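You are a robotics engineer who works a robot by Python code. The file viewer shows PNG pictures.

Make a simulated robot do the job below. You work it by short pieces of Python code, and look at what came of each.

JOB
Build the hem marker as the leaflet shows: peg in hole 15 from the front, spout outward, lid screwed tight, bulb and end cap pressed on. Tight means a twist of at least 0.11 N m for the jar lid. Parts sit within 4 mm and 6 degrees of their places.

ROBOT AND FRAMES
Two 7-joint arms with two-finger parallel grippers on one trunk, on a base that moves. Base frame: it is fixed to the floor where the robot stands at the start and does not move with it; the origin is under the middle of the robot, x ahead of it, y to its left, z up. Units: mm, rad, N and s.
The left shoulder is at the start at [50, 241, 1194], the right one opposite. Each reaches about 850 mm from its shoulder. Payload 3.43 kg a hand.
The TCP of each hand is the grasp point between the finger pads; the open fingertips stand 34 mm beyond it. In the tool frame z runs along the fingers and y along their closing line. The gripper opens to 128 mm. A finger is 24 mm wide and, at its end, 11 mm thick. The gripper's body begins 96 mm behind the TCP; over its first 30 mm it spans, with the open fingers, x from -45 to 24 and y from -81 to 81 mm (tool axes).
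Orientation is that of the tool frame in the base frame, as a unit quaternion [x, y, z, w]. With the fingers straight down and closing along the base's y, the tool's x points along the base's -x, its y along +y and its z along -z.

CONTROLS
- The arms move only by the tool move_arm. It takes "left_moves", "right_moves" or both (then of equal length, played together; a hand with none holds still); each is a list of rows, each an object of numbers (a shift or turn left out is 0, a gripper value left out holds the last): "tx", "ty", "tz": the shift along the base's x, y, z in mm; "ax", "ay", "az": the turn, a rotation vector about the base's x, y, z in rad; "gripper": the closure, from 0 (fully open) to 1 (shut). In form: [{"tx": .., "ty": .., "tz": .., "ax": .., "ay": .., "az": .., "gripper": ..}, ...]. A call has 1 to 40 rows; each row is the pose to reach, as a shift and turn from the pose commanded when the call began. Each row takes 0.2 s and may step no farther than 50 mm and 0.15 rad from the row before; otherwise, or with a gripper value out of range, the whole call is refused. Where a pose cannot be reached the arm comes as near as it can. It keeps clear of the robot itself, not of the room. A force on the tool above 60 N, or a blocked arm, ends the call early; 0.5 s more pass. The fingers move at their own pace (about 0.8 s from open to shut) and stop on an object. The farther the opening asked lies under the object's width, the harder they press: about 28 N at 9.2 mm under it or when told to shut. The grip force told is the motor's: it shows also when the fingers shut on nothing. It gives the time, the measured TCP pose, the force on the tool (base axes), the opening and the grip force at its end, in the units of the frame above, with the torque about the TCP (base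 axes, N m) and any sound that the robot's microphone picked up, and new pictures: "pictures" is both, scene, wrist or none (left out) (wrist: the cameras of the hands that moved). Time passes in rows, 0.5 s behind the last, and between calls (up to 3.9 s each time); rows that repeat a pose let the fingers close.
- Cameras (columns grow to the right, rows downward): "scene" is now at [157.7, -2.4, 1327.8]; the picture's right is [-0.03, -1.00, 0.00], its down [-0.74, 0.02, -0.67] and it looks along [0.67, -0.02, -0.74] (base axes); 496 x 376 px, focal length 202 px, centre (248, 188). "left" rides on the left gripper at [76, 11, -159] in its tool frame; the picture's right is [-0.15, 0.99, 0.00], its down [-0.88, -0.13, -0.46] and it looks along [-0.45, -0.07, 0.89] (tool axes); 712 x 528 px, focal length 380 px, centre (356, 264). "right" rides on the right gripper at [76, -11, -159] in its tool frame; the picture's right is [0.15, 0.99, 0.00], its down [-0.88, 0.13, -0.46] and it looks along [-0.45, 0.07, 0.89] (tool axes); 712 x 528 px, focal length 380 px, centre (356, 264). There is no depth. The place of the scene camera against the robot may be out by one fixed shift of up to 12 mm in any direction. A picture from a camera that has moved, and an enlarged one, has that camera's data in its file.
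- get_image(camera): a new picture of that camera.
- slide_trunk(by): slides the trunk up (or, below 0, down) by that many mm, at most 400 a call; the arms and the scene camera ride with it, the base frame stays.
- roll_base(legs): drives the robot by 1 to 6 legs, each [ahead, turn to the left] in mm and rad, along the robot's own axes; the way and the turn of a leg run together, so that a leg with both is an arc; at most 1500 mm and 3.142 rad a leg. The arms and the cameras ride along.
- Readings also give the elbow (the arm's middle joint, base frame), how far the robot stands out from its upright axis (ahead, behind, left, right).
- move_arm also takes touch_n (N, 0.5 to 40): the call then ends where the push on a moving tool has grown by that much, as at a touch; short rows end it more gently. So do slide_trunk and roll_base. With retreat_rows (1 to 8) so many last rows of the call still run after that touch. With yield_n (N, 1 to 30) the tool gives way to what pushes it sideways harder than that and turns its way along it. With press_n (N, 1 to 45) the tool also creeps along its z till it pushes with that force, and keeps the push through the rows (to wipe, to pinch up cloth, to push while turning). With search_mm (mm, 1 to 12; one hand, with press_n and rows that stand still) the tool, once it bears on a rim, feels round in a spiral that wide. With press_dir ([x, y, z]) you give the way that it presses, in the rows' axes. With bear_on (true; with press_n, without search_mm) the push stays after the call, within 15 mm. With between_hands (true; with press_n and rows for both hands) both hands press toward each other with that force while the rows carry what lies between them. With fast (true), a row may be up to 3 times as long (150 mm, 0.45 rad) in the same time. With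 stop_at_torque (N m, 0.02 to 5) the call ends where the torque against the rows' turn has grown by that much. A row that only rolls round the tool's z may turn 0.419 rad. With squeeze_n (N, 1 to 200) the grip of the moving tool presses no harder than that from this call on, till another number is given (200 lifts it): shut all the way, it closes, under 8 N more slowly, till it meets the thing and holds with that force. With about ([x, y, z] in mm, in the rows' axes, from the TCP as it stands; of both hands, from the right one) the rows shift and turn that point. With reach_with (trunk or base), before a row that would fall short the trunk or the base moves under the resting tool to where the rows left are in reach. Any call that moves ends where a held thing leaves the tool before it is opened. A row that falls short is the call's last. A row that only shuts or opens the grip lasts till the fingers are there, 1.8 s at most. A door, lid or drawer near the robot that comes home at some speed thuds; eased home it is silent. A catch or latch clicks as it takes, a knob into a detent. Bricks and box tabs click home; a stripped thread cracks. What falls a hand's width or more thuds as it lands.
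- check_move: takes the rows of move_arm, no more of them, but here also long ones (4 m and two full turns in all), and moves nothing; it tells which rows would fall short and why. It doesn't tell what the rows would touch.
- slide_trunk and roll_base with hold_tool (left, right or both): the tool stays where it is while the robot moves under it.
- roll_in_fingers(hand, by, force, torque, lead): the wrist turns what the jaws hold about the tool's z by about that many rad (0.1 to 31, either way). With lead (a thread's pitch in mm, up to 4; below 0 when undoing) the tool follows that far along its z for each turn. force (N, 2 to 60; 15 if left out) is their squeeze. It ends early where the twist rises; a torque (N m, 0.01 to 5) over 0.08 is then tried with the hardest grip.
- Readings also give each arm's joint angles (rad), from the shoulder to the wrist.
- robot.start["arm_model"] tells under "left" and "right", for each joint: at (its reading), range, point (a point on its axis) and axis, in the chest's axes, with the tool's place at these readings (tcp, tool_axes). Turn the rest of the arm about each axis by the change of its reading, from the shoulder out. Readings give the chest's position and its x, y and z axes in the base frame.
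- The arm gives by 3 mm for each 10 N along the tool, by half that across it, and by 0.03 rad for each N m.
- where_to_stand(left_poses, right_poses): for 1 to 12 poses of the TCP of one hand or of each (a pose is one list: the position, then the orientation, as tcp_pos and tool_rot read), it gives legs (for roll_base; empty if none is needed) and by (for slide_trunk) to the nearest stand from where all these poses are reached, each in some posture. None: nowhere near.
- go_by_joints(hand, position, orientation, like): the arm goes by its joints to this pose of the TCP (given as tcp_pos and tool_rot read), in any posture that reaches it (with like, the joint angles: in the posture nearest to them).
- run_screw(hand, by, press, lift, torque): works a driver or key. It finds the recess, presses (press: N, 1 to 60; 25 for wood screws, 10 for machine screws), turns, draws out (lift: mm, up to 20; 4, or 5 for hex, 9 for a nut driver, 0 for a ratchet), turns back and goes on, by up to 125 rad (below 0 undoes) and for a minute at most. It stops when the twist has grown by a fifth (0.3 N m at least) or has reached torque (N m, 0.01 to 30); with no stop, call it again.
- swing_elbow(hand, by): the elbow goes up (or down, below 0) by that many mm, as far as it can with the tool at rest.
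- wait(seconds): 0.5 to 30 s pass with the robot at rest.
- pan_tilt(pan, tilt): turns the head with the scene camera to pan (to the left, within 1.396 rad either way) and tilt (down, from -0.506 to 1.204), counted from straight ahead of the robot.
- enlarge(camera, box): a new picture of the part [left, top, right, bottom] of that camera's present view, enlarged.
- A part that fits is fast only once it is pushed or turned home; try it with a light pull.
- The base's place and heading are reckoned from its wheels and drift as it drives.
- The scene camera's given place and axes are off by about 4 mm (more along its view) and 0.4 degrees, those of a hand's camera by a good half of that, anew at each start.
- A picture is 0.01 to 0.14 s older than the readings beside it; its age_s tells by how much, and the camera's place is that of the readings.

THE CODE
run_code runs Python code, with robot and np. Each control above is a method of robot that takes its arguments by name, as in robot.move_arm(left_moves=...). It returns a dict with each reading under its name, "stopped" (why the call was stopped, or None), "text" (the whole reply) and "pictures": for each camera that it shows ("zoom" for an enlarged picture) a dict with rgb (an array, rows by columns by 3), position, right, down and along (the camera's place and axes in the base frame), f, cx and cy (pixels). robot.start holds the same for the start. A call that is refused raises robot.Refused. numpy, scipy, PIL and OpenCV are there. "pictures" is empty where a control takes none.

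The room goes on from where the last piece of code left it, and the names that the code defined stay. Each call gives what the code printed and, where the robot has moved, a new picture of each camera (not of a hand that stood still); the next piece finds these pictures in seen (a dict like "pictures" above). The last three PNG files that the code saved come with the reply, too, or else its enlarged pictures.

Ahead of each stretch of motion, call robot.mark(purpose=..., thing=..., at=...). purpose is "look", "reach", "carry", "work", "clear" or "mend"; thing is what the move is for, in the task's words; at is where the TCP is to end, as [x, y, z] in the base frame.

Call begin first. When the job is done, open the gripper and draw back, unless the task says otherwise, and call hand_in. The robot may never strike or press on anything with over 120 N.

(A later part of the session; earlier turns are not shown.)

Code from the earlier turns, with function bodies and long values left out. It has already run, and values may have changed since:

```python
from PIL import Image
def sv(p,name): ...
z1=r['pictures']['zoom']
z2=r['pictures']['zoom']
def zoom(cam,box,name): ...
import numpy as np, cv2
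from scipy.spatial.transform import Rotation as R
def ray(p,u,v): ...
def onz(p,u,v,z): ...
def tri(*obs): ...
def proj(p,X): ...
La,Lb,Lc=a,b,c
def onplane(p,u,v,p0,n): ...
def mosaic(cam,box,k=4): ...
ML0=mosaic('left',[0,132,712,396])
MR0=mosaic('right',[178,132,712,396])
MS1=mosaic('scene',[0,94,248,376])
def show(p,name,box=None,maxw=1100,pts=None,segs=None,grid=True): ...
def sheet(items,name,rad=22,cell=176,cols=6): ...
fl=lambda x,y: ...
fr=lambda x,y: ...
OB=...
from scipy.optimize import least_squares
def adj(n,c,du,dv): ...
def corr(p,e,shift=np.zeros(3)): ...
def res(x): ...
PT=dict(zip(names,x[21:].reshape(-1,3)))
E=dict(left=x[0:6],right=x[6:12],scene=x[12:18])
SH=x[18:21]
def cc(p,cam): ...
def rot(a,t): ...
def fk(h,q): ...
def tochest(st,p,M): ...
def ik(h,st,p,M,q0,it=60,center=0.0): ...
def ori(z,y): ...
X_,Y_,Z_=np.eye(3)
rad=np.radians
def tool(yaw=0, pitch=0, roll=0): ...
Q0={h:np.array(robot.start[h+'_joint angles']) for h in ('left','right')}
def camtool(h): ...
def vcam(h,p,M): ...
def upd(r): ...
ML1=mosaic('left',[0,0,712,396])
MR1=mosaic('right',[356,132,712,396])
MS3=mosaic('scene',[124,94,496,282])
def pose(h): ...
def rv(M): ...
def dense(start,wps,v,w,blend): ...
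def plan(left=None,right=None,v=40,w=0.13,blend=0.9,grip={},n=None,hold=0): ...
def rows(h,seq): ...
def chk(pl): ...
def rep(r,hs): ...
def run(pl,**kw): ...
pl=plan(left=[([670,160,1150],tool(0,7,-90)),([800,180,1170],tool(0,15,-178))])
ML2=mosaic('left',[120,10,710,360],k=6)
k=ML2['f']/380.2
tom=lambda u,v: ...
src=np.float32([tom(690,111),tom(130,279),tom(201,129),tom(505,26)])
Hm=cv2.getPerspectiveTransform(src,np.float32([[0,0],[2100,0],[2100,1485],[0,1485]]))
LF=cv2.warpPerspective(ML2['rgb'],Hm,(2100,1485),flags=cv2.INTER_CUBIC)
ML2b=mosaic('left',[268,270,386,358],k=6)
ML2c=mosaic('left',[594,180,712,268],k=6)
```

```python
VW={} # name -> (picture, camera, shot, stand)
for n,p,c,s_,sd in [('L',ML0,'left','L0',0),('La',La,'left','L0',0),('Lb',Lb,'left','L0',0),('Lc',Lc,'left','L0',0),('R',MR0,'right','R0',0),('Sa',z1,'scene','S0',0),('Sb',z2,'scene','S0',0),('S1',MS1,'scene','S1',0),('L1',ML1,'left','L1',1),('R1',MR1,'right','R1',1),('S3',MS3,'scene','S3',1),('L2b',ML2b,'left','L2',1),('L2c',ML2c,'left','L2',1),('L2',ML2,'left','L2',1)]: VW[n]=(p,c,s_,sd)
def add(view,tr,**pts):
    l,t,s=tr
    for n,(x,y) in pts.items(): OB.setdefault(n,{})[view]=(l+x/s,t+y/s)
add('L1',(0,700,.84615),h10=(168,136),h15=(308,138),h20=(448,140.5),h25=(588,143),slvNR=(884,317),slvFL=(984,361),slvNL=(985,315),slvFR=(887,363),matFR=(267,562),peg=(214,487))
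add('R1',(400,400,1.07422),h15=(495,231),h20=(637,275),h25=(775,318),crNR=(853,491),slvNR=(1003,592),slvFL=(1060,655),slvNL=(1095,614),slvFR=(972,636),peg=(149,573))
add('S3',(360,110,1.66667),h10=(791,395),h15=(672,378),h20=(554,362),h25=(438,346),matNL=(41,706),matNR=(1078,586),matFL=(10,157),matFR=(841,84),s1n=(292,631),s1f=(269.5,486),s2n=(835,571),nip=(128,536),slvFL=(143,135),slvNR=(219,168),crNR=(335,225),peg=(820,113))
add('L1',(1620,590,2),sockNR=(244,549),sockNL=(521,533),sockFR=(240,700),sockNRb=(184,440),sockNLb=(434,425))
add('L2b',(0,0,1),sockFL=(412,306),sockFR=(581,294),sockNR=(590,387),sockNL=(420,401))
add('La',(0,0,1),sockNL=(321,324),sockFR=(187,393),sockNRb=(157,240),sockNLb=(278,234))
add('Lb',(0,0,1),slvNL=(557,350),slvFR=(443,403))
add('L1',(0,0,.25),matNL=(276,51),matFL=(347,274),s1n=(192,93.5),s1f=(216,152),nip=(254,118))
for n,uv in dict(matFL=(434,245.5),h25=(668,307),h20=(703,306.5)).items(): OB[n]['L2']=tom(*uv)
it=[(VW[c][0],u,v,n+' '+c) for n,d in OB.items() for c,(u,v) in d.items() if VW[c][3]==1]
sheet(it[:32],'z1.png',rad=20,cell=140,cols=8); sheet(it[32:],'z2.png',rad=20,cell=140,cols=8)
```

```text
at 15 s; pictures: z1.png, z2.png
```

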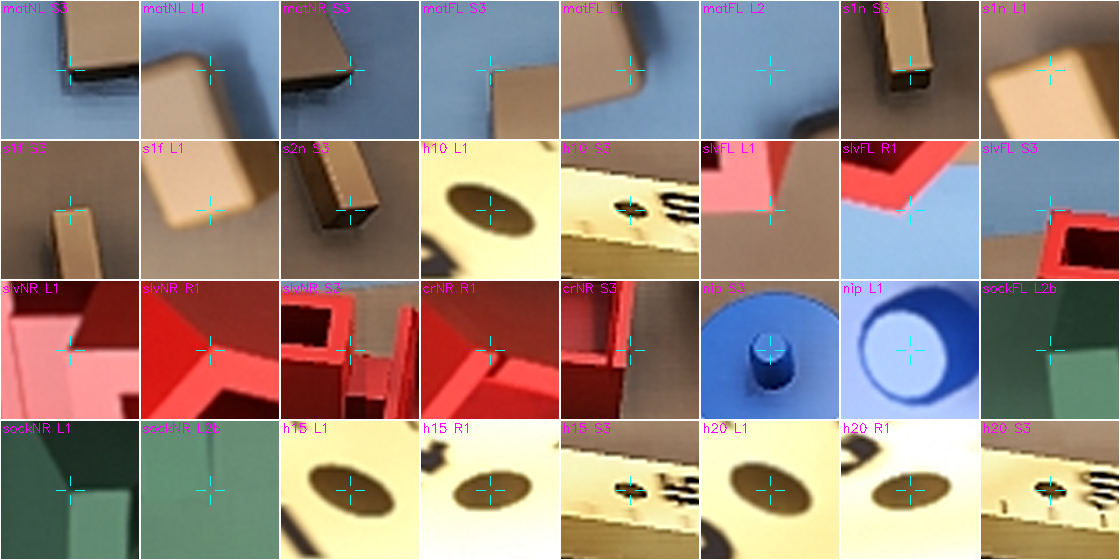

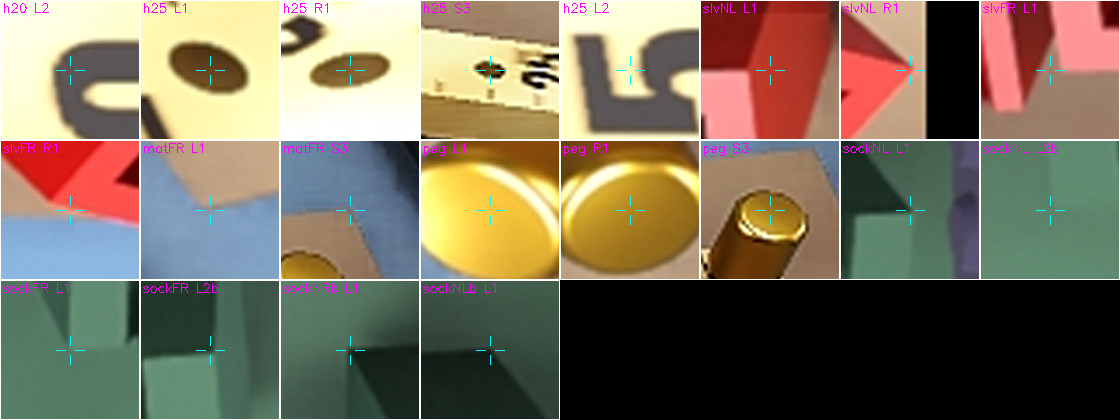

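```python
for n in ('matFL','h25','h20'): del OB[n]['L2']
for a_ in [('matNL','L1',-3,-3),('matFL','L1',5,5),('s1n','L1',-5,-1),('s1f','L1',-3.5,3.5),('slvFL','R1',-2,.7),('slvNR','S3',-1,0),('crNR','S3',-2.5,0),('nip','L1',-1.7,2),('slvNL','L1',-6,0),('slvFR','L1',1,0),('slvFR','R1',-6.5,-2.5),('matFR','L1',-1.5,-1),('peg','L1',-2,3),('peg','R1',-.5,3),('peg','S3',.5,1),('sockFR','L2b',1,.6),('h25','L1',-.5,-.6)]: adj(*a_)
def BA(verbose=True):
    global PT,E,SH,SHOT,ODO,VC
    names=list(OB); shots=sorted({v[2] for v in VW.values()}); ns=len(shots)
    def unpack(x):
        E=dict(left=x[0:6],right=x[6:12],scene=x[12:18]); sh=x[18:21]; od=x[21:24]; S=dict(zip(shots,x[24:24+6*ns].reshape(-1,6))); P=dict(zip(names,x[24+6*ns:].reshape(-1,3))); C={}
        for n,(p,c,s_,sd) in VW.items():
            q=corr(p,E[c]+S[s_],sh if c=='scene' else np.zeros(3))
            if sd==0:
                Rz=rot(Z_,od[2]); q['position']=Rz@q['position']+[od[0],od[1],0]
                for kk in('right','down','along'): q[kk]=Rz@q[kk]
            C[n]=q
        return E,sh,od,S,P,C
    groups=[['matNL','matNR','matFL','matFR'],['s1n','s1f','s2n'],['slvFL','slvNR','slvNL','slvFR'],['sockFL','sockNR','sockNL','sockFR'],['sockNRb','sockNLb']]
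    def res(x):
        E,sh,od,S,P,C=unpack(x); out=[]
        for n in names:
            for c,uv in OB[n].items(): out+=list((proj(C[c],P[n])-uv)/(1.2 if VW[c][1]!='scene' else 0.8))
        for c in ('left','right'): out+=list(E[c][:3]/1.8)+list(E[c][3:]/0.003)
        out+=list(E['scene'][:3]/[3,3,5])+list(E['scene'][3:]/0.005)+list(sh/7)+list(od/[6,6,.01])
        for e in S.values(): out+=list(e[:3]/.8)+list(e[3:]/.0012)
        for g in groups: out+=[(P[n][2]-P[g[0]][2])/.2 for n in g[1:]]
        for a_,b_ in(('sockNR','sockNRb'),('sockNL','sockNLb')): out+=list((P[a_]-P[b_])[:2]/.2)
        return np.array(out)
    x0=np.r_[np.zeros(24+6*ns),np.concatenate([tri(*[(VW[c][0],*uv) for c,uv in OB[n].items()])[0] for n in names])]
    s=least_squares(res,x0,x_scale='jac',loss='soft_l1',f_scale=2); E,SH,ODO,SHOT,PT,VC=unpack(s.x)
    print(2*s.cost,len(s.fun)-len(x0),E,SH,ODO)
    for k_,v in SHOT.items(): print(k_,v[:3].round(1),(v[3:]*1000).round(1))
    for n in names: print(n,PT[n].round(1),{c:round(float(np.linalg.norm(proj(VC[c],PT[n])-uv)),1) for c,uv in OB[n].items()})
BA(); nrm=np.linalg.norm
print([nrm(PT[a_]-PT[b_]) for a_,b_ in [('h10','h15'),('h15','h20'),('h20','h25'),('matNL','matNR'),('matNL','matFL'),('sockNR','sockNL'),('sockNR','sockFR'),('slvNR','slvNL'),('slvNR','slvFR')]])
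```

```text
150.7754542429594 136 {'left': array([ 0.127, -0.976,  0.494,  0.002,  0.003,  0.004]), 'right': array([ 0.749, -0.402, -1.346,  0.   ,  0.002, -0.003]), 'scene': array([-0.217,  0.279,  1.688,  0.001,  0.005, -0.003])} [ 0.147 -8.16  -4.486] [ 0.805 -1.328  0.   ]
L0 [ 0.   0.1 -0.3] [-0.   0.4  0.1]
L1 [ 0.  -0.   0.3] [ 0.  -0.   0.5]
L2 [ 0.  -0.2  0.1] [ 0.3  0.1 -0. ]
R0 [-0.2  0.1  0.1] [-0.1 -0.4  0.1]
R1 [ 0.3 -0.2 -0.3] [ 0.1  0.8 -0.5]
S0 [-0.1 -0.1 -0.4] [ 0.2 -0.4  0.2]
S1 [-0.1  0.1  0.2] [ 0.6  0.4 -0.1]
S3 [0.2 0.1 0.2] [-0.8  0.3 -0.3]
matNL [448.9  59.9 804.7] {'L': 0.5, 'S1': 0.3, 'Sa': 0.1, 'S3': 0.7, 'L1': 0.6}
matNR [ 499.1 -356.4  804.7] {'L': 1.3, 'R': 0.0, 'S1': 1.3, 'Sa': 0.8, 'S3': 0.2}
matFL [725.1  93.2 804.8] {'L': 3.3, 'S1': 0.8, 'Sa': 0.8, 'Sb': 0.5, 'S3': 0.1, 'L1': 1.0}
s1n [475.2 -37.2 815.5] {'L': 3.4, 'R': 0.7, 'S1': 1.0, 'Sa': 0.5, 'S3': 0.3, 'L1': 0.7}
s1f [538.9 -29.8 815.6] {'L': 0.5, 'R': 0.9, 'S1': 0.8, 'Sa': 0.5, 'S3': 0.6, 'L1': 3.8}
s2n [ 501.1 -254.6  815.5] {'L': 0.7, 'S1': 1.4, 'Sa': 1.0, 'S3': 1.1}
h10 [ 580.1 -250.9  820.8] {'L': 0.7, 'R': 0.4, 'S1': 0.8, 'L1': 0.3, 'S3': 0.3}
slvFL [700.3  25.7 847.5] {'Lb': 0.6, 'S1': 0.7, 'Sa': 0.8, 'L1': 1.0, 'R1': 0.4, 'S3': 0.2}
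slvNR [678.   -6.7 847.5] {'Lb': 2.6, 'S1': 5.4, 'Sa': 2.3, 'L1': 2.7, 'R1': 0.6, 'S3': 3.3}
crNR [657.2 -58.3 832.3] {'Lb': 0.8, 'S1': 1.7, 'Sa': 0.7, 'R1': 0.8, 'S3': 4.4}
nip [508.6  26.7 831.5] {'L': 0.7, 'S1': 0.3, 'Sa': 0.8, 'S3': 0.8, 'L1': 0.5}
sockFL [660.9 242.9 861.5] {'La': 2.2, 'Sb': 2.1, 'L2b': 0.9}
sockNR [635.4 206.6 861.5] {'La': 0.9, 'Sb': 0.8, 'L1': 0.9, 'L2b': 0.7}
h15 [ 588.4 -201.9  820.5] {'L1': 0.1, 'R1': 0.1, 'S3': 0.0}
h20 [ 596.7 -152.6  820.4] {'L1': 0.2, 'R1': 0.0, 'S3': 0.2}
h25 [ 605.  -103.2  820.4] {'L1': 0.1, 'R1': 0.3, 'S3': 0.3}
slvNL [681.7  27.8 847.4] {'L1': 1.3, 'R1': 1.0, 'Lb': 0.5}
slvFR [695.9  -9.5 847.5] {'L1': 1.1, 'R1': 0.1, 'Lb': 0.9}
matFR [ 775.5 -323.4  804.7] {'L1': 0.2, 'S3': 0.2}
peg [ 710.4 -280.9  850.6] {'L1': 0.3, 'R1': 0.1, 'S3': 0.5}
sockNL [638.5 244.7 861.6] {'L1': 0.2, 'L2b': 1.8, 'La': 1.5}
sockFR [657.6 204.8 861.5] {'L1': 0.6, 'L2b': 0.6, 'La': 0.8}
sockNRb [635.4 206.7 812.1] {'L1': 0.4, 'La': 0.7}
sockNLb [638.6 244.6 812.1] {'L1': 0.4, 'La': 0.6}
[np.float64(49.68473638525278), np.float64(50.06430383596756), np.float64(50.030603655189246), np.float64(419.23876268889785), np.float64(278.22014944664386), np.float64(38.193167783401), np.float64(22.207559915265325), np.float64(34.70076603213817), np.float64(18.19728068570216)]
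at 15 s; pictures: none, as the robot has not moved
```

```python
from scipy.ndimage import map_coordinates
from scipy.spatial import ConvexHull
class Hull:
    def __init__(s,V,sharp=25,edges=True):
        s.V=np.array(V,float); h=ConvexHull(s.V); s.eq=h.equations; s.ed=[]; s.edges=edges; s.cs=np.cos(rad(sharp))
        for i,(sx,nb) in enumerate(zip(h.simplices,h.neighbors)):
            for k in range(3):
                j=nb[k]
                if j>i and s.eq[i,:3]@s.eq[j,:3]<0.9999: s.ed.append((sx[(k+1)%3],sx[(k+2)%3],i,j))
    def vis(s,c):
        fr=s.eq[:,:3]@c+s.eq[:,3]>0
        return [(a,b) for a,b,i,j in s.ed if fr[i]!=fr[j] or (fr[i] and s.eq[i,:3]@s.eq[j,:3]<s.cs)] if s.edges else []
    def hides(s,c,P):
        d=P-c; den=d@s.eq[:,:3].T; num=-(s.eq[:,:3]@c+s.eq[:,3]+0.05)
        with np.errstate(all='ignore'): t=num/den
        t0=np.where(den<0,t,-1).max(1); t1=np.where(den>0,t,2).min(1); return (t0<t1)&(t0<1)&(t1>0)
def box(x0,x1,y0,y1,z0,z1): return np.array([[x,y,z] for x in(x0,x1) for y in(y0,y1) for z in(z0,z1)],float)
def rev(prof,n=32): a=np.arange(n)*2*np.pi/n; return np.concatenate([np.c_[r_*np.cos(a),r_*np.sin(a),np.full(n,z)] for r_,z in prof])
def place(parts,p,M): return [V@M.T+np.array(p) for V in parts]
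def samples(parts,p,step=6,occ=[]):
    c=np.array(p['position']); Hs=[Hull(V) for V in parts]; off=np.cumsum([0]+[len(V) for V in parts]); V=np.concatenate(parts); I=[]
    for h,o in zip(Hs,off):
        for a,b in h.vis(c):
            if min((h.V[a]-c)@p['along'],(h.V[b]-c)@p['along'])<5: L=3000
            else: L=min(nrm(proj(p,h.V[a])-proj(p,h.V[b])),6000)
            n=max(1,int(L/step)); I+=[(a+o,b+o,(k+.5)/n) for k in range(n)]
    I=np.array(I); a,b,t=I[:,0].astype(int),I[:,1].astype(int),I[:,2:3]; P=V[a]*(1-t)+V[b]*t; ok=(P-c)@p['along']>5
    for h in Hs+[Hull(v) for v in occ]: ok&=~h.hides(c,P)
    uv=proj(p,P); H,W=p['rgb'].shape[:2]; ok&=(uv[:,0]>3)&(uv[:,0]<W-3)&(uv[:,1]>3)&(uv[:,1]<H-3)
    if 'hide' in p:
        for poly in p['hide']: ok&=np.array([cv2.pointPolygonTest(np.float32(poly),(float(u),float(v)),False)<0 for u,v in uv])
    return a[ok],b[ok],t[ok]
def fit(model,x0,free,views,radii=(10,6,4,3),prior={},occ=[],quiet=False):
    x=dict(x0); ims=[cv2.GaussianBlur(np.sqrt(p['rgb'].astype(np.float32))*16,(0,0),0.8) for p in views]
    for rr in radii:
        parts=model(x); V=np.concatenate(parts); data=[]
        for p,im in zip(views,ims):
            a,b,t=samples(parts,p,occ=occ)
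            if len(a)==0: continue
            P=V[a]*(1-t)+V[b]*t; uv=proj(p,P); d=proj(p,P+(V[b]-V[a])*1e-3)-uv; n=np.c_[-d[:,1],d[:,0]]/nrm(d,axis=1)[:,None]
            s_=np.arange(-rr-1,rr+1.01,.25); G=uv[:,None]+n[:,None]*s_[None,:,None]-.5
            pr=np.stack([map_coordinates(im[...,k],[G[...,1],G[...,0]],order=1,mode='nearest') for k in range(3)],-1)
            g=nrm(pr[:,8:]-pr[:,:-8],axis=2); s2=s_[4:-4]; pk=np.zeros_like(g,bool); pk[:,1:-1]=(g[:,1:-1]>=g[:,2:])&(g[:,1:-1]>g[:,:-2])
            sc=np.sqrt(g)*pk*np.exp(-.5*(s2/(rr*.8))**2); k=sc.argmax(1); gm=(g*pk)[np.arange(len(k)),k]; ok=gm>7
            data.append((p,a[ok],b[ok],t[ok],(uv+n*s2[k][:,None])[ok],n[ok],np.minimum(gm[ok]/25,1)))
        def f(z):
            V=np.concatenate(model({**x,**dict(zip(free,z))}))
            return np.concatenate([((proj(p,V[a]*(1-t)+V[b]*t)-q)*n).sum(1)*w for p,a,b,t,q,n,w in data]+[[(z[i]-x0[k])/prior.get(k,20) for i,k in enumerate(free)]])
        s=least_squares(f,[x[k] for k in free],loss='cauchy',f_scale=max(rr/4,.8)); x.update(zip(free,s.x))
    if not quiet: print({k:round(float(x[k]),2) for k in free},'n',len(s.fun),'med',round(float(np.median(np.abs(s.fun))),2))
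    return x
def over(parts,views,name,margin=25,cell=None,around=None,occ=[]):
    n=len(views); cols=1 if n==1 else 2 if n<=4 else 3; rws=int(np.ceil(n/cols)); cw=1110//cols; ch=cell or min(900//rws,700); o=np.zeros((rws*ch,cols*cw,3),np.uint8); V=np.concatenate(parts)
    for k,p in enumerate(views):
        a,b,t=samples(parts,p,step=3,occ=occ)
        if len(a)==0: continue
        uv=proj(p,V[a]*(1-t)+V[b]*t); U=uv if around is None else proj(p,np.array(around[0])+box(-1,1,-1,1,-1,1)*around[1])
        lo,hi=U.min(0)-margin,U.max(0)+margin; s=min(cw/(hi-lo)[0],ch/(hi-lo)[1]); c=(lo+hi)/2
        im=cv2.warpAffine(p['rgb'],np.array([[s,0,cw/2-.5-s*(c[0]-.5)],[0,s,ch/2-.5-s*(c[1]-.5)]]),(cw,ch),flags=cv2.INTER_CUBIC)
        for u,v in ((uv-c)*s+[cw/2,ch/2])[::max(1,int(1.5/s))]:
            if 0<=u<cw and 0<=v<ch: cv2.circle(im,(int((u-.5)*16),int((v-.5)*16)),10,(0,255,255),-1,cv2.LINE_AA,4)
        o[(k//cols)*ch:(k//cols+1)*ch,(k%cols)*cw:(k%cols+1)*cw]=im
    Image.fromarray(o).save(name)
FING={'left':[[0,470],[20,420],[62,390],[165,275],[220,228],[236,228],[247,266],[186,385],[545,340],[472,236],[471,192],[490,190],[515,215],[545,218],[668,320],[712,340],[712,528],[0,528]],
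      'right':[[0,350],[52,318],[170,220],[220,191],[242,194],[241,238],[174,335],[524,378],[463,268],[474,229],[494,229],[545,276],[640,388],[712,470],[712,528],[0,528]]}
def masked(p,cam):
    k=p['f']/380.2; q=dict(p); q['hide']=[(np.array(FING[cam])-[356,264])*k+[p['cx'],p['cy']]]; return q
for n in VC:
    if VW[n][1]!='scene': VC[n]=masked(VC[n],VW[n][1])
def PM(x): return np.array([x['x'],x['y'],x['z']]),R.from_rotvec(rad([x.get('rx',0),x.get('ry',0),0])).as_matrix()@rot(Z_,rad(x.get('yaw',0)))@x.get('M0',np.eye(3))@rot(Z_,rad(x.get('spin',0)))
# part frames: x into the front face, y to the left as seen from the front, z up
def rule0(x):
    w,t,L,c,cz=x['w']/2,x['t']/2,x['L'],x['c'],x['cz']; return [np.r_[box(-t,t,-w,w,cz,L-cz),box(-t+c,t-c,-w+c,w-c,0,L)]]
rule=lambda x:place(rule0(x),*PM(x))
d=(PT['h25']-PT['h10']);d[2]=0;d/=nrm(d); M0=np.stack([-Z_,np.cross(d,-Z_),d],1)
xr=dict(w=26,t=10,L=350,c=1.5,cz=4,M0=M0,spin=33,yaw=0,rx=0); Mr=M0@rot(Z_,rad(33)); print(Mr)
p=PT['h10']-d*100+Mr[:,0]*5; xr.update(x=p[0],y=p[1],z=p[2])
vs=[VC[n] for n in('L','L1','R','R1','S3','S1')]
over(rule(xr),vs[:4],'z1.png')
```

```text
[[-0.537 -0.827  0.166]
 [ 0.09   0.139  0.986]
 [-0.839  0.545  0.   ]]
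at 15 s; pictures: z1.png
```

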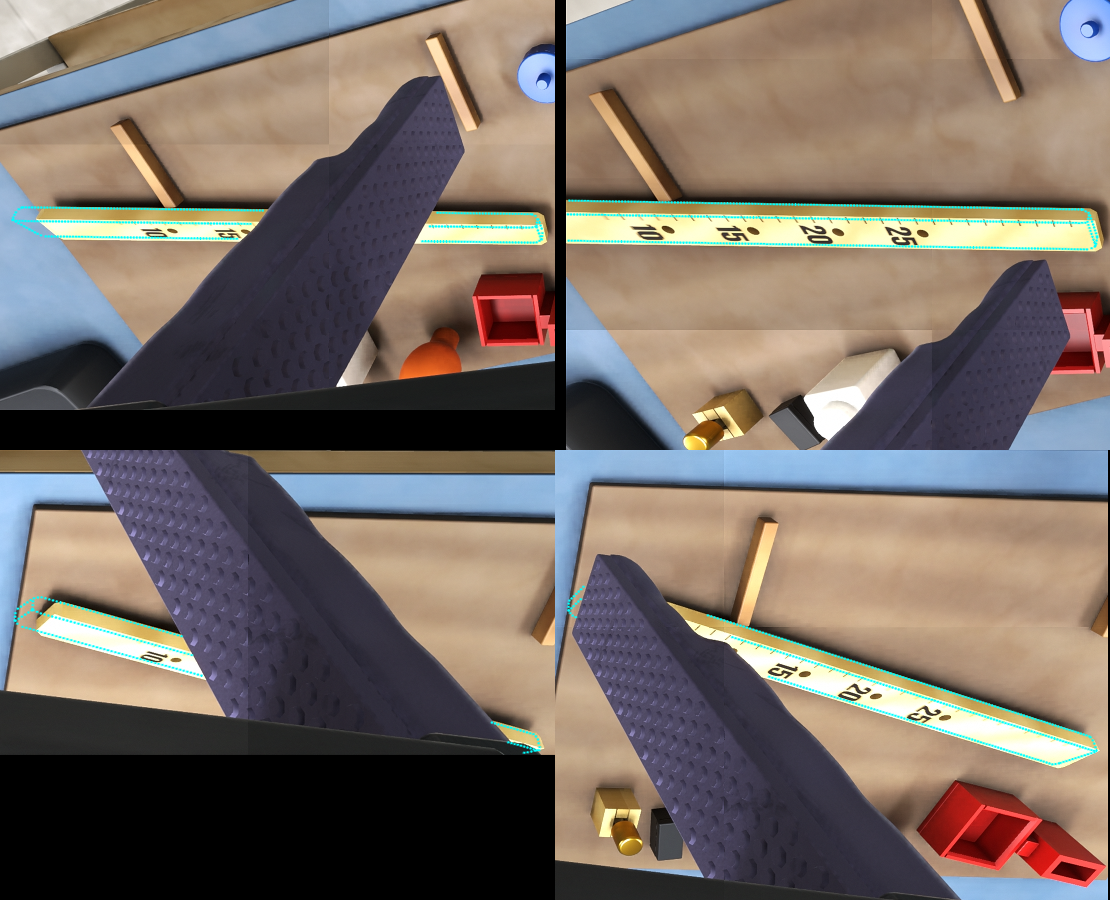

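```python
p=PT['h10']-d*88+Mr[:,0]*5; xr.update(x=p[0],y=p[1],z=p[2],L=340)
xr=fit(rule,xr,['x','y','z','yaw','rx','spin','w','t','L','c','cz'],vs)
ZM=804.7
def slider0(x):
    a,b,h=x['st']/2,x['sw']/2,x['sh']; ai,bi=a-x['wall'],b-x['wall']; c=x['cw']/2; o=-x['off']; ch=x['ch']; ci=c-3
    return [box(-a,a,-b,b,0,h),box(-ai,ai,-bi,bi,h,h+.1),box(-c,c,o-c,o+c,0,ch),box(-5,5,o+c,-b,0,20)]
slider=lambda x:place(slider0(x),*PM(x))
c=np.mean([PT[n] for n in('slvFL','slvNR','slvNL','slvFR')],0)
xs=dict(x=c[0],y=c[1],z=ZM,yaw=-6.6,st=18.4,sw=34.8,sh=43,wall=4,cw=44,off=50,ch=27)
xs=fit(slider,xs,['x','y','z','yaw','st','sw','sh','wall','cw','off','ch'],[VC[n] for n in('Lb','L1','R1','S3','S1')])
over(slider(xs),[VC[n] for n in('Lb','L1','R1','S3')],'z1.png')
T3=lambda x,y:(VC['S3'],360+x/1.66667,110+y/1.66667); TL1=lambda x,y:(VC['L1'],x/.84615,700+y/.84615); TR1=lambda x,y:(VC['R1'],400+x/1.07422,400+y/1.07422)
print('spout tipL',tri(T3(545,59),(VC['L2c'],278,146)),'tipR',tri(T3(591,57),(VC['L2c'],386,123)))
print('jar top NL',tri(T3(551,154),(VC['L2c'],300,461)),'NR',tri(T3(640,152),(VC['L2c'],473,422)))
print('cap top FL',tri(T3(674,112),(VC['L2c'],505,127)),'NR',tri(T3(732,155),(VC['L2c'],622,228)),'NL',tri(T3(701,162),(VC['L2c'],548,260)),'FR',tri(T3(702,107),(VC['L2c'],580,95)))
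print('bulb',tri(T3(424,120),(VC['S1'],344,531),(VC['L2'],*tom(590.5,240))),onz(*T3(413,182),ZM))
print('block',onz(*TL1(290,477),ZM+24),onz(*TL1(260,425),ZM+24),onz(*TL1(208,439),ZM+24),onz(*TL1(295,399),ZM),onz(*TL1(326,444),ZM))
```

```text
{'x': 564.02, 'y': -335.21, 'z': 816.46, 'yaw': 0.04, 'rx': -0.13, 'spin': 24.58, 'w': 26.24, 't': 10.06, 'L': 339.76, 'c': 1.5, 'cz': 4.1} n 1957 med 0.25
{'x': 688.88, 'y': 9.38, 'z': 806.12, 'yaw': -7.15, 'st': 19.16, 'sw': 35.11, 'sh': 41.45, 'wall': 4.39, 'cw': 45.24, 'off': 48.92, 'ch': 25.47} n 1187 med 0.27
spout tipL (array([ 747.424, -160.33 ,  847.767]), [0.5, 0.5]) tipR (array([ 748.517, -181.9  ,  847.996]), [0.6, 0.6])
jar top NL (array([ 681.752, -154.874,  857.352]), [1.4, 1.4]) NR (array([ 683.816, -193.22 ,  855.267]), [0.3, 0.3])
cap top FL (array([ 738.789, -226.304,  821.61 ]), [1.3, 1.3]) NR (array([ 712.139, -249.935,  821.719]), [0.6, 0.6]) NL (array([ 707.675, -234.421,  821.772]), [0.7, 0.7]) FR (array([ 742.928, -241.313,  821.279]), [0.6, 0.6])
bulb (array([ 711.555, -100.768,  845.453]), [1.0, 0.4, 1.1]) [ 710.139 -101.868  804.7  ]
block [ 721.471 -269.194  828.7  ] [ 696.351 -269.332  828.7  ] [ 699.452 -292.866  828.7  ] [ 698.643 -271.744  804.7  ] [ 721.404 -269.143  804.7  ]
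at 15 s; pictures: z1.png
```

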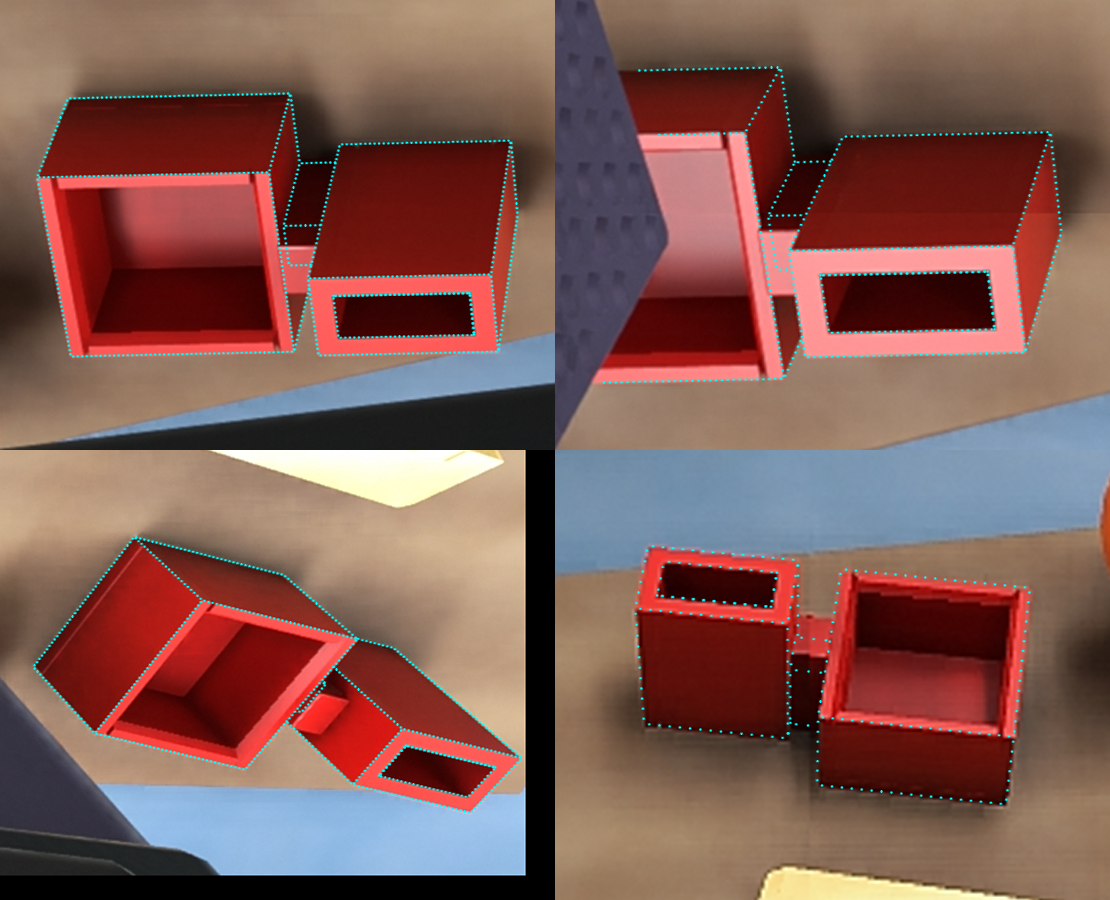

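```python
def slider0(x):
    a,b,h=x['st']/2,x['sw']/2,x['sh']; ai,bi=a-x['wall'],b-x['wall']; c=x['cw']/2; o=-x['off']; ch=x['ch']
    return [box(-a,a,-b,b,0,h),box(-ai,ai,-bi,bi,h,h+.1),box(-c,c,o-c,o+c,0,ch),box(-5,5,o+c,-b,0,ch)]
def rsq(a,b,r_,z,n=4):
    return np.array([[sx*(a-r_)+r_*np.cos(t),sy*(b-r_)+r_*np.sin(t),z] for k,(sx,sy) in enumerate([(1,1),(-1,1),(-1,-1),(1,-1)]) for t in (k+np.linspace(0,1,n))*np.pi/2])
def jar0(x):
    a=x['a']/2;h=x['h']
    return [np.r_[rsq(a,a,2,0),rsq(a,a,2,h)],rev([(x['nr'],h),(x['nr'],h+x['nh'])]),np.array([[s*w_,y,z] for s in(1,-1) for w_,y,z in[(6,-a,x['sz']),(6,-a,x['sz']-8),(11,-46,x['sz']-2.5),(11,-46,x['sz']-5.5)]])]
jar=lambda x:place(jar0(x),*PM(x))
xj=fit(jar,dict(x=702,y=-173,z=ZM,yaw=93,a=38,h=52,nr=12,nh=11,sz=46),['x','y','yaw','a','h','nr','nh','sz'],[VC[n] for n in('L2c','L1','S3','S1')])
def lid0(x): return [rev([(x['r'],0),(x['r'],x['h'])],48),rev([(x['nr'],x['h']),(x['nr'],x['h']+x['nh']-3),(x['nr']-1,x['h']+x['nh'])],20)]
lid=lambda x:place(lid0(x),*PM(x))
xl=fit(lid,dict(x=508.6,y=26.7,z=ZM,r=17,h=16,nr=4,nh=11),['x','y','r','h','nr','nh'],[VC[n] for n in('L','L1','R','S3','S1')])
def bulb0(x): t=np.linspace(-1.2,1.5,14); return [rev(list(zip(x['r']*np.cos(t),x['cz']+x['c']*np.sin(t))),24),rev([(x['nr'],0),(x['nr'],22)],24)]
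bulb=lambda x:place(bulb0(x),*PM(x))
xb=fit(bulb,dict(x=711,y=-101,z=ZM,r=20,c=25,cz=41,nr=9),['x','y','r','c','cz','nr'],[VC[n] for n in('Lb','L2','S3','S1')])
cap0=lambda x:[box(-x['t']/2,x['t']/2,-x['w']/2,x['w']/2,0,x['h'])]; cap=lambda x:place(cap0(x),*PM(x))
xc=fit(cap,dict(x=725.4,y=-238,z=ZM,yaw=105,t=17,w=33,h=17),['x','y','yaw','t','w','h'],[VC[n] for n in('L2c','R1','S3','S1')])
def peg0(x): r_=x['r']; return [rev([(r_-1.5,0),(r_,-1.5),(r_,-x['h']+1.5),(r_-1.5,-x['h'])],24),rev([(x['pr'],-x['h']),(x['pr'],-x['h']-x['pl']+3),(x['pr']-1.2,-x['h']-x['pl'])],16)]
peg=lambda x:place(peg0(x),*PM(x))
BLK=place([box(-12,12,-12,12,0,24)],[710.4,-280.9,ZM],rot(Z_,rad(7)))
xp=fit(peg,dict(x=710.4,y=-280.9,z=850.6,r=7,h=16,pr=3,pl=26),['x','y','z','r','h'],[VC[n] for n in('L1','R1','S3','S1')],occ=BLK,radii=(5,4,3))
def base0(x):
    a,b=x['st']/2,x['sw']/2; return [box(-a,a,-b,b,12,12+x['sh']),np.r_[rsq(x['pa'],x['pb'],18,0,5),rsq(x['pa'],x['pb'],18,11.5,5)]+[0,-x['po'],0]]
base=lambda x:place(base0(x),*PM(x))
xB=fit(base,dict(x=648.1,y=224.8,z=800.3,yaw=175.2,st=22.2,sw=38.2,sh=50,pa=57,pb=80,po=40),['x','y','z','yaw','st','sw','sh','pa','pb','po'],[VC[n] for n in('La','L1','L2b','S3')])
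over(jar(xj)+bulb(xb)+cap(xc)+peg(xp),[VC[n] for n in('L2c','L1','S3','S1')],'z1.png',occ=BLK)
over(lid(xl),[VC[n] for n in('L','L1','S3','S1')],'z2.png',cell=250)
over(base(xB),[VC[n] for n in('La','L1','L2b','S3')],'z3.png',cell=350)
```

```text
{'x': 701.49, 'y': -174.2, 'yaw': 93.41, 'a': 37.95, 'h': 51.39, 'nr': 11.65, 'nh': 10.4, 'sz': 44.15} n 629 med 0.65
{'x': 508.8, 'y': 26.92, 'r': 16.63, 'h': 16.73, 'nr': 3.89, 'nh': 10.11} n 525 med 0.5
{'x': 710.68, 'y': -101.41, 'r': 20.88, 'c': 25.42, 'cz': 42.47, 'nr': 9.35} n 216 med 0.48
{'x': 725.02, 'y': -237.45, 'yaw': 106.59, 't': 15.94, 'w': 32.11, 'h': 16.54} n 247 med 0.41
{'x': 710.28, 'y': -280.71, 'z': 851.37, 'r': 7.88, 'h': 18.05} n 284 med 0.51
{'x': 648.09, 'y': 224.72, 'z': 799.43, 'yaw': 175.04, 'st': 21.99, 'sw': 38.38, 'sh': 50.07, 'pa': 59.51, 'pb': 78.93, 'po': 39.99} n 1653 med 0.48
at 15 s; pictures: z1.png, z2.png, z3.png
```

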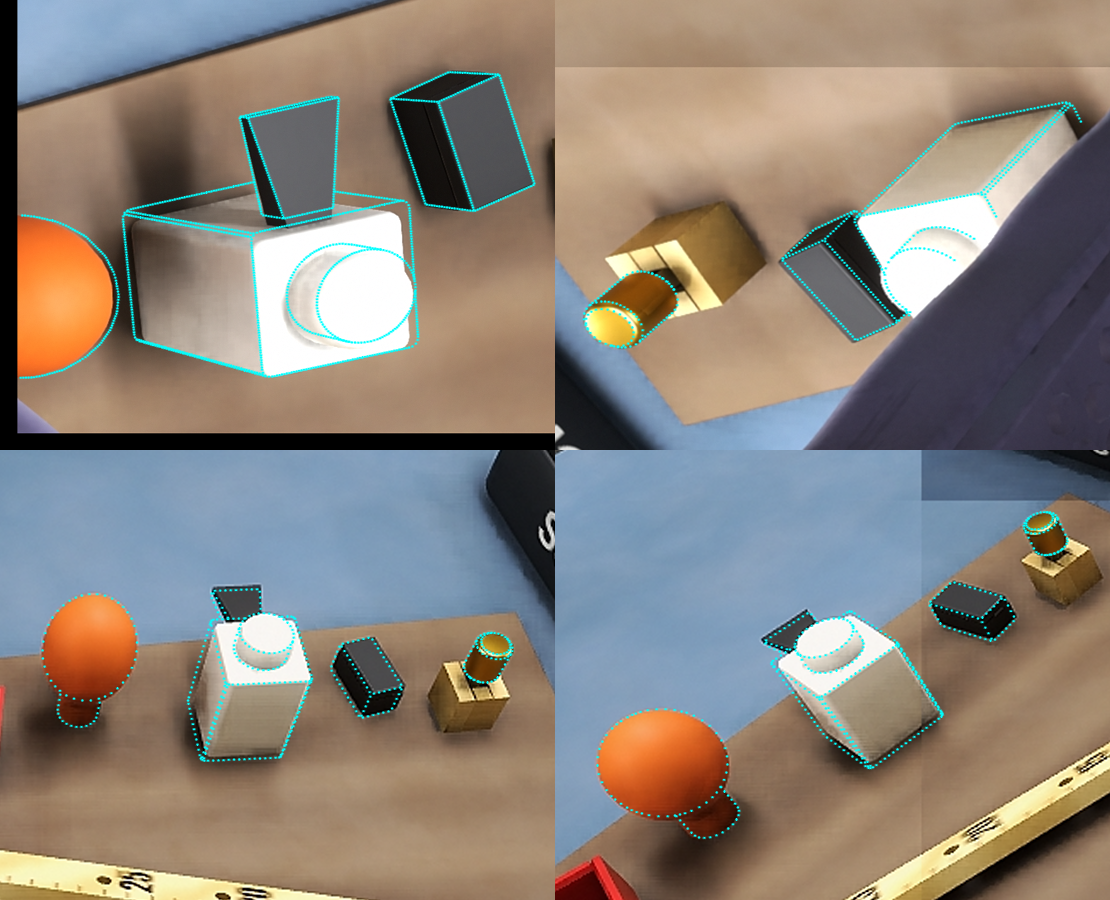

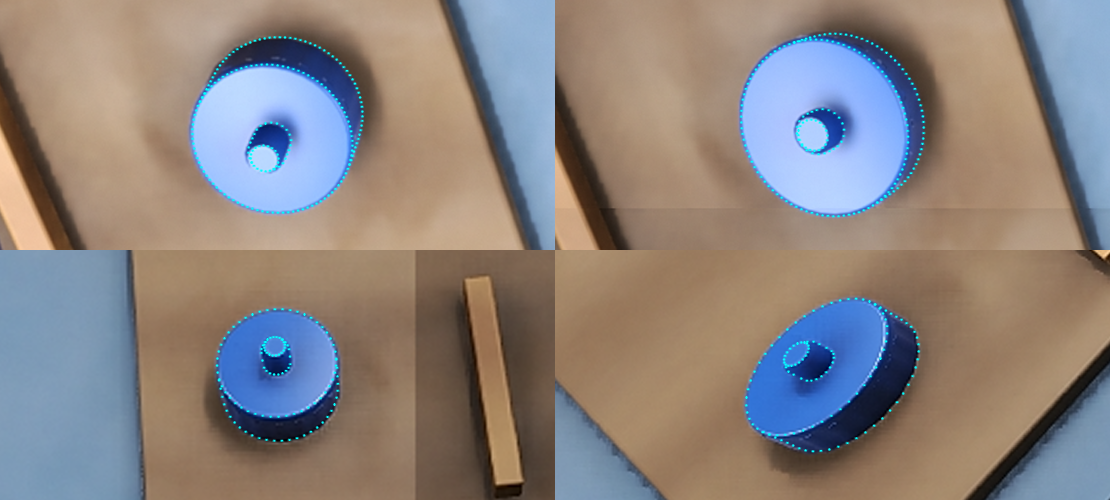

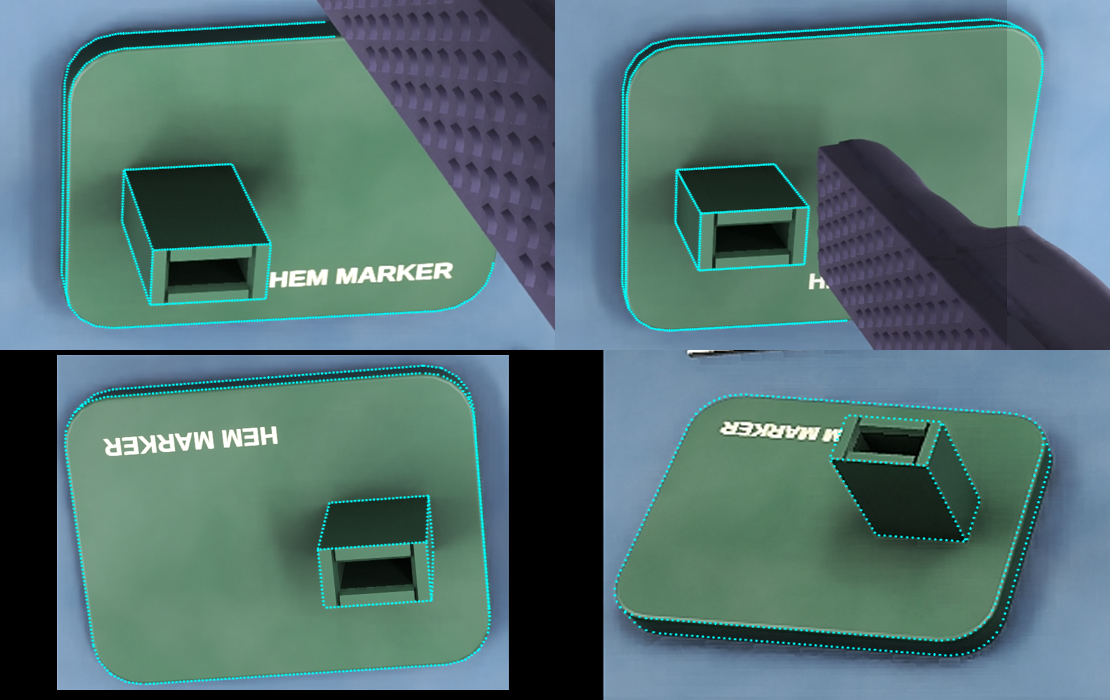

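```python
st=(135.5,0.5,0,1193.3); PSI=88; SK=np.array([505,152,800.]); MB=rot(Z_,rad(PSI)); Bp=lambda x,y,z:SK+MB@np.array([x,y,z],float)
def tip(p,M,back=0): return np.array(p,float)-M[:,2]*(34+back),M
pr,Mr=PM(xr); Mg=Mr@rot(Z_,rad(-3.5)); Mrg=np.stack([Mg[:,2],np.cross(Mg[:,0],Mg[:,2]),Mg[:,0]],1)
ps,Ms=PM(xs)
KR=[('rule pre',tip(pr+Mr[:,2]*140,Mrg,60)),('rule',tip(pr+Mr[:,2]*140,Mrg)),('rule over',tip(Bp(0,0,215),tool(PSI,90))),('rule in',tip(Bp(0,0,152),tool(PSI,90))),
('peg',tip([710,-281,836],tool(-30))),('peg in',tip(Bp(-40,0,150),tool(PSI,90))),
('slider',tip(ps+Ms@[6,-27,11],tool(-7,45))),('slider over',tip(Bp(6,-27,375),tool(PSI,45))),('slider in',tip(Bp(6,-27,164),tool(PSI,45))),
('jar',tip([701,-174,840],tool(3))),('jar over',tip(Bp(0,-49,225),tool(PSI-90))),('lid',tip([509,27,808],tool(30))),('lid on',tip(Bp(0,-49,222),tool(PSI-90+35))),('lid on2',tip(Bp(0,-49,211),tool(PSI-90-35))),
('bulb',tip([711,-101,835],tool(20))),('bulb on',tip(Bp(0,-49,275),tool(20))),('cap',tip([727,-237,811],tool(16,20))),('cap on',tip(Bp(0,0,365),tool(PSI-90,20)))]
qq=np.array([1.3,0.7,-1.3,1.3,-1.3,1.5,-0.7]); QS={}
for n,(p,M) in KR:
    qq,e,mg=ik('right',st,p,M,qq,it=120,center=0.15); QS[n]=qq; print(n,p.round(),qq.round(2),round(e,1),round(mg,2),'elbow',(fk('right',qq)[2][3]+[135,0,1193]).round())
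KL=[('sock',tip(np.array([648.1,224.7,829])+rot(Z_,rad(-5))@[6,0,0],tool(-5,55))),('hold',tip(Bp(-6,0,29),tool(PSI-180,55)))]
qq=np.array([1.3,0.9,-1.3,1.9,-1.6,1.2,-1.9])
for n,(p,M) in KL:
    qq,e,mg=ik('left',st,p,M,qq,it=120,center=0.15); print(n,p.round(),qq.round(2),round(e,1),round(mg,2),'elbow',(fk('left',qq)[2][3]+[135,0,1193]).round())
for a_ in np.linspace(0,1,7):
    f=fk('right',Q0['right']*(1-a_)+QS['rule pre']*a_); print((f[0]+[135,0,1193]).round(),(f[2][3]+[135,0,1193]).round())
chk(plan(right=[KR[0][1]]))
chk(plan(left=[([660,215,1060],tool(-2,35,-90)),tip(np.array([654,224,829]),tool(-5,55),50),KL[0][1],KL[1][1]],v=60,w=.2))
```

```text
rule pre [ 620. -203.  904.] [ 1.56  0.54 -1.79  1.21 -1.23  1.61 -0.76] 0.0 0.4 elbow [ 461. -383. 1186.]
rule [ 599. -199.  848.] [ 1.43  0.56 -1.74  1.28 -1.34  1.54 -0.72] 0.0 0.47 elbow [ 454. -391. 1150.]
rule over [ 504.  118. 1015.] [ 0.98  0.61 -1.5   1.94 -0.19  0.22  1.22] 0.0 0.57 elbow [ 406. -404. 1048.]
rule in [504. 118. 952.] [ 0.78  0.57 -1.41  1.79 -0.35  0.34  1.2 ] 0.0 0.72 elbow [ 378. -391. 1001.]
peg [ 710. -281.  870.] [ 1.38  0.64 -1.52  1.15  1.45 -1.45  1.04] 0.0 0.56 elbow [ 441. -411. 1144.]
peg in [502.  78. 950.] [ 0.9   0.69 -1.57  1.84  0.05  0.4   0.86] 0.0 0.67 elbow [ 382. -424. 1037.]
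slider [668. -15. 841.] [ 0.56  0.09 -1.02  1.66 -0.19 -1.55  1.12] 0.0 0.46 elbow [ 360. -251.  936.]
slider over [ 531.  133. 1199.] [ 1.66  0.25 -1.12  1.69  1.76 -1.24 -0.03] 0.0 0.65 elbow [ 488. -300. 1230.]
slider in [531. 133. 988.] [ 1.21  0.33 -1.3   1.85  1.35 -1.02 -0.11] 0.0 0.67 elbow [ 467. -322. 1091.]
jar [ 701. -174.  874.] [ 1.4   0.46 -1.55  1.2   1.44 -1.46  0.69] 0.0 0.54 elbow [ 467. -361. 1144.]
jar over [ 554.  150. 1059.] [ 1.85 -0.28 -1.58  1.06  1.85 -1.62  1.38] 0.0 0.12 elbow [ 467. -137. 1273.]
lid [509.  27. 842.] [ 1.37  0.15 -1.72  1.69  1.35 -1.42  1.04] 0.0 0.56 elbow [ 487. -269. 1127.]
lid on [ 554.  150. 1056.] [ 1.84 -0.28 -1.58  1.06  1.84 -1.62  0.77] 0.0 0.13 elbow [ 467. -138. 1271.]
lid on2 [ 554.  150. 1045.] [ 1.83 -0.27 -1.6   1.08  1.83 -1.6   2.  ] 0.0 0.13 elbow [ 469. -138. 1267.]
bulb [ 711. -101.  869.] [ 1.39  0.25 -1.54  1.03  1.43 -1.47  0.44] 0.0 0.54 elbow [ 486. -298. 1139.]
bulb on [ 554.  150. 1109.] [ 1.95 -0.3  -1.55  0.97  1.93 -1.69  0.95] 0.0 0.1 elbow [ 455. -131. 1301.]
cap [ 716. -240.  843.] [ 1.15  0.78 -1.36  1.51  1.12 -1.15  0.48] 0.0 0.86 elbow [ 401. -445. 1102.]
cap on [ 493.  152. 1197.] [ 2.3  -0.25 -1.51  1.3   1.93 -1.64  1.61] 0.0 0.15 elbow [ 405. -145. 1390.]
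sock [626. 227. 849.] [ 0.24  0.92 -0.81  2.19 -2.84  1.04 -2.03] 125.4 0.02 elbow [ 245.  478. 1002.]
hold [506. 174. 849.] [ 0.06  0.63 -0.1   1.81 -1.56  1.53 -2.98] 438.8 0.02 elbow [219. 421. 942.]
[ 462. -503. 1086.] [ 486. -209. 1262.]
[ 331. -546. 1262.] [ 488. -241. 1260.]
[ 244. -429. 1437.] [ 488. -268. 1254.]
[ 272. -204. 1501.] [ 487. -294. 1243.]
[ 408.  -15. 1388.] [ 483. -321. 1227.]
[ 559.   -5. 1140.] [ 476. -350. 1207.]
[ 620. -203.  904.] [ 461. -383. 1186.]
right hand would fall short: row 7, 8, 9, 10, 11, 12, 13, 14, 15, 16 (row 7: the arm would meet the robot's body; short by 8.0 mm and 0.035 rad; another posture of the arm reaches the last pose; with reach_with the robot looks for a place from which the rows are in reach)
left hand would fall short: row 16, 17, 18 (row 16: joint 5 at its end (1 is at the shoulder); short by 19.0 mm and 0.157 rad; another posture of the arm reaches the last pose; with reach_with the robot looks for a place from which the rows are in reach)
at 15 s; pictures: scene
```

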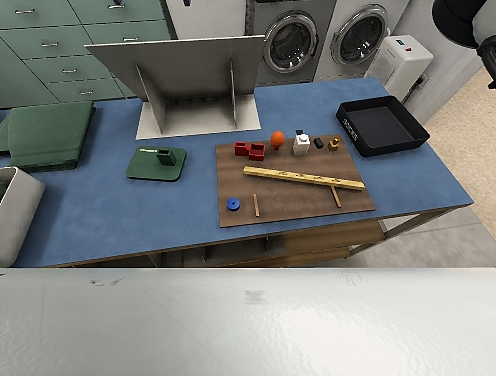

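```python
pq=lambda p,M:[float(v) for v in np.r_[p,R.from_matrix(M).as_quat()]]
KD=dict(KR)
print(robot.where_to_stand(right_poses=[pq(*KD[n]) for n in('rule','rule over','peg','peg in','slider','slider over','jar','jar over','lid on','bulb on','cap','cap on')],left_poses=[pq(*k[1]) for k in KL])['text'])
def sweep(h,st,p,M,br):
    out=[]
    for q3 in np.arange(-2.4,-0.3,0.3):
        best=None
        for q7 in(-2,0,2):
            q_,e,mg=ik(h,st,p,M,[1.3-(q3+1.3)*.6,0.4,q3,1.4,-1.4 if br>0 else 1.6,1.2*br,q7],it=50)
            if e<1 and q_[5]*br>0 and(best is None or mg>best[1]): best=(q_,mg)
        if best: out.append(best)
    return max(out,key=lambda b:b[1]) if out else (np.zeros(7),-1)
for hd in(0,0.3):
    print('heading',hd)
    for h,K in(('right',KR),('left',KL)):
        for n,(p,M) in K:
            q_,mg=sweep(h,(135.5,.5,hd,1193.3),p,M,1); print(' ',n,q_.round(2),round(mg,2))
```

```text
legs: [[0.0, -1.107], [-167.7, 0.0], [0.0, 1.368]]
by: -100.0
heading 0
  rule pre [ 1.69  0.5  -2.04  1.21 -1.05  1.5  -0.81] 0.51
  rule [ 1.56  0.53 -1.98  1.28 -1.17  1.42 -0.76] 0.59
  rule over [ 0.63  0.53 -1.08  1.94 -1.15  0.43  1.99] 0.57
  rule in [ 0.33  0.37 -0.83  1.79 -1.28  0.69  1.83] 0.72
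  peg [ 1.53  0.63 -1.81  1.15 -1.49  1.32 -2.1 ] 0.69
  peg in [ 0.18  0.34 -0.59  1.84 -1.36  0.9   1.84] 0.67
  slider [ 1.57  0.05 -2.19  1.66 -2.45  1.26 -1.  ] 0.38
  slider over [ 2.38  0.27 -1.98  1.69 -0.41  0.67  2.57] 0.43
  slider in [ 2.04  0.17 -2.22  1.85 -0.68  0.2   2.55] 0.35
  jar [ 1.47  0.46 -1.68  1.2  -1.6   1.39 -2.45] 0.55
  jar over [ 1.83 -0.28 -1.55  1.06 -1.33  1.65 -1.76] 0.12
  lid [ 1.39  0.15 -1.74  1.69 -1.78  1.4  -2.1 ] 0.55
  lid on [ 1.8  -0.28 -1.53  1.06 -1.36  1.66 -2.37] 0.13
  lid on2 [ 1.8  -0.27 -1.56  1.08 -1.35  1.63 -1.14] 0.13
  bulb [ 1.46  0.25 -1.68  1.03 -1.59  1.4  -2.7 ] 0.3
  bulb on [ 1.96 -0.3  -1.57  0.97 -1.2   1.68 -2.2 ] 0.1
  cap [ 1.56  0.75 -1.98  1.51 -1.76  0.86 -2.55] 0.46
  cap on [ 2.36 -0.25 -1.58  1.3  -1.12  1.58 -1.56] 0.15
  sock [0. 0. 0. 0. 0. 0. 0.] -1
  hold [ 0.6   1.16 -1.07  1.81 -0.99  0.92  1.64] 0.7
heading 0.3
  rule pre [ 1.74  1.04 -2.03  1.59 -1.18  1.48 -0.65] 0.53
  rule [ 1.52  1.06 -1.9   1.64 -1.3   1.4  -0.61] 0.61
  rule over [ 0.44  0.9  -0.96  2.19 -0.99  0.19  1.85] 0.32
  rule in [ 0.08  0.66 -0.64  2.03 -1.17  0.47  1.76] 0.48
  peg [ 1.6   1.17 -1.89  1.53 -1.55  1.28 -1.97] 0.68
  peg in [-0.19  0.4  -0.21  2.07 -1.39  0.88  1.84] 0.45
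  slider [ 1.59  0.39 -2.25  1.93 -2.51  1.41 -0.82] 0.32
  slider over [ 2.72  0.48 -2.36  1.98 -0.23  0.54  2.53] 0.21
  slider in [ 1.92  0.66 -2.1   2.14 -1.78  0.4  -2.76] 0.24
  jar [ 1.58  0.97 -1.85  1.59 -1.57  1.3  -2.27] 0.71
  jar over [ 2.03  0.11 -1.84  1.45 -1.09  1.44 -1.57] 0.52
  lid [ 1.56  0.47 -1.94  1.97 -1.74  1.23 -1.83] 0.54
  lid on [ 2.    0.12 -1.81  1.45 -1.12  1.45 -2.16] 0.52
  lid on2 [ 1.95  0.13 -1.78  1.46 -1.18  1.47 -0.92] 0.53
  bulb [ 1.55  0.76 -1.82  1.47 -1.56  1.31 -2.48] 0.52
  bulb on [ 2.19  0.08 -1.92  1.38 -0.9   1.45 -2.04] 0.48
  cap [ 1.37  1.28 -1.75  1.81 -1.96  0.95 -2.45] 0.55
  cap on [ 2.41  0.03 -1.71  1.56 -1.07  1.58 -1.35] 0.43
  sock [0. 0. 0. 0. 0. 0. 0.] -1
  hold [ 1.1   0.74 -1.56  1.53 -0.88  0.98  1.58] 0.98
at 15 s; pictures: scene
```

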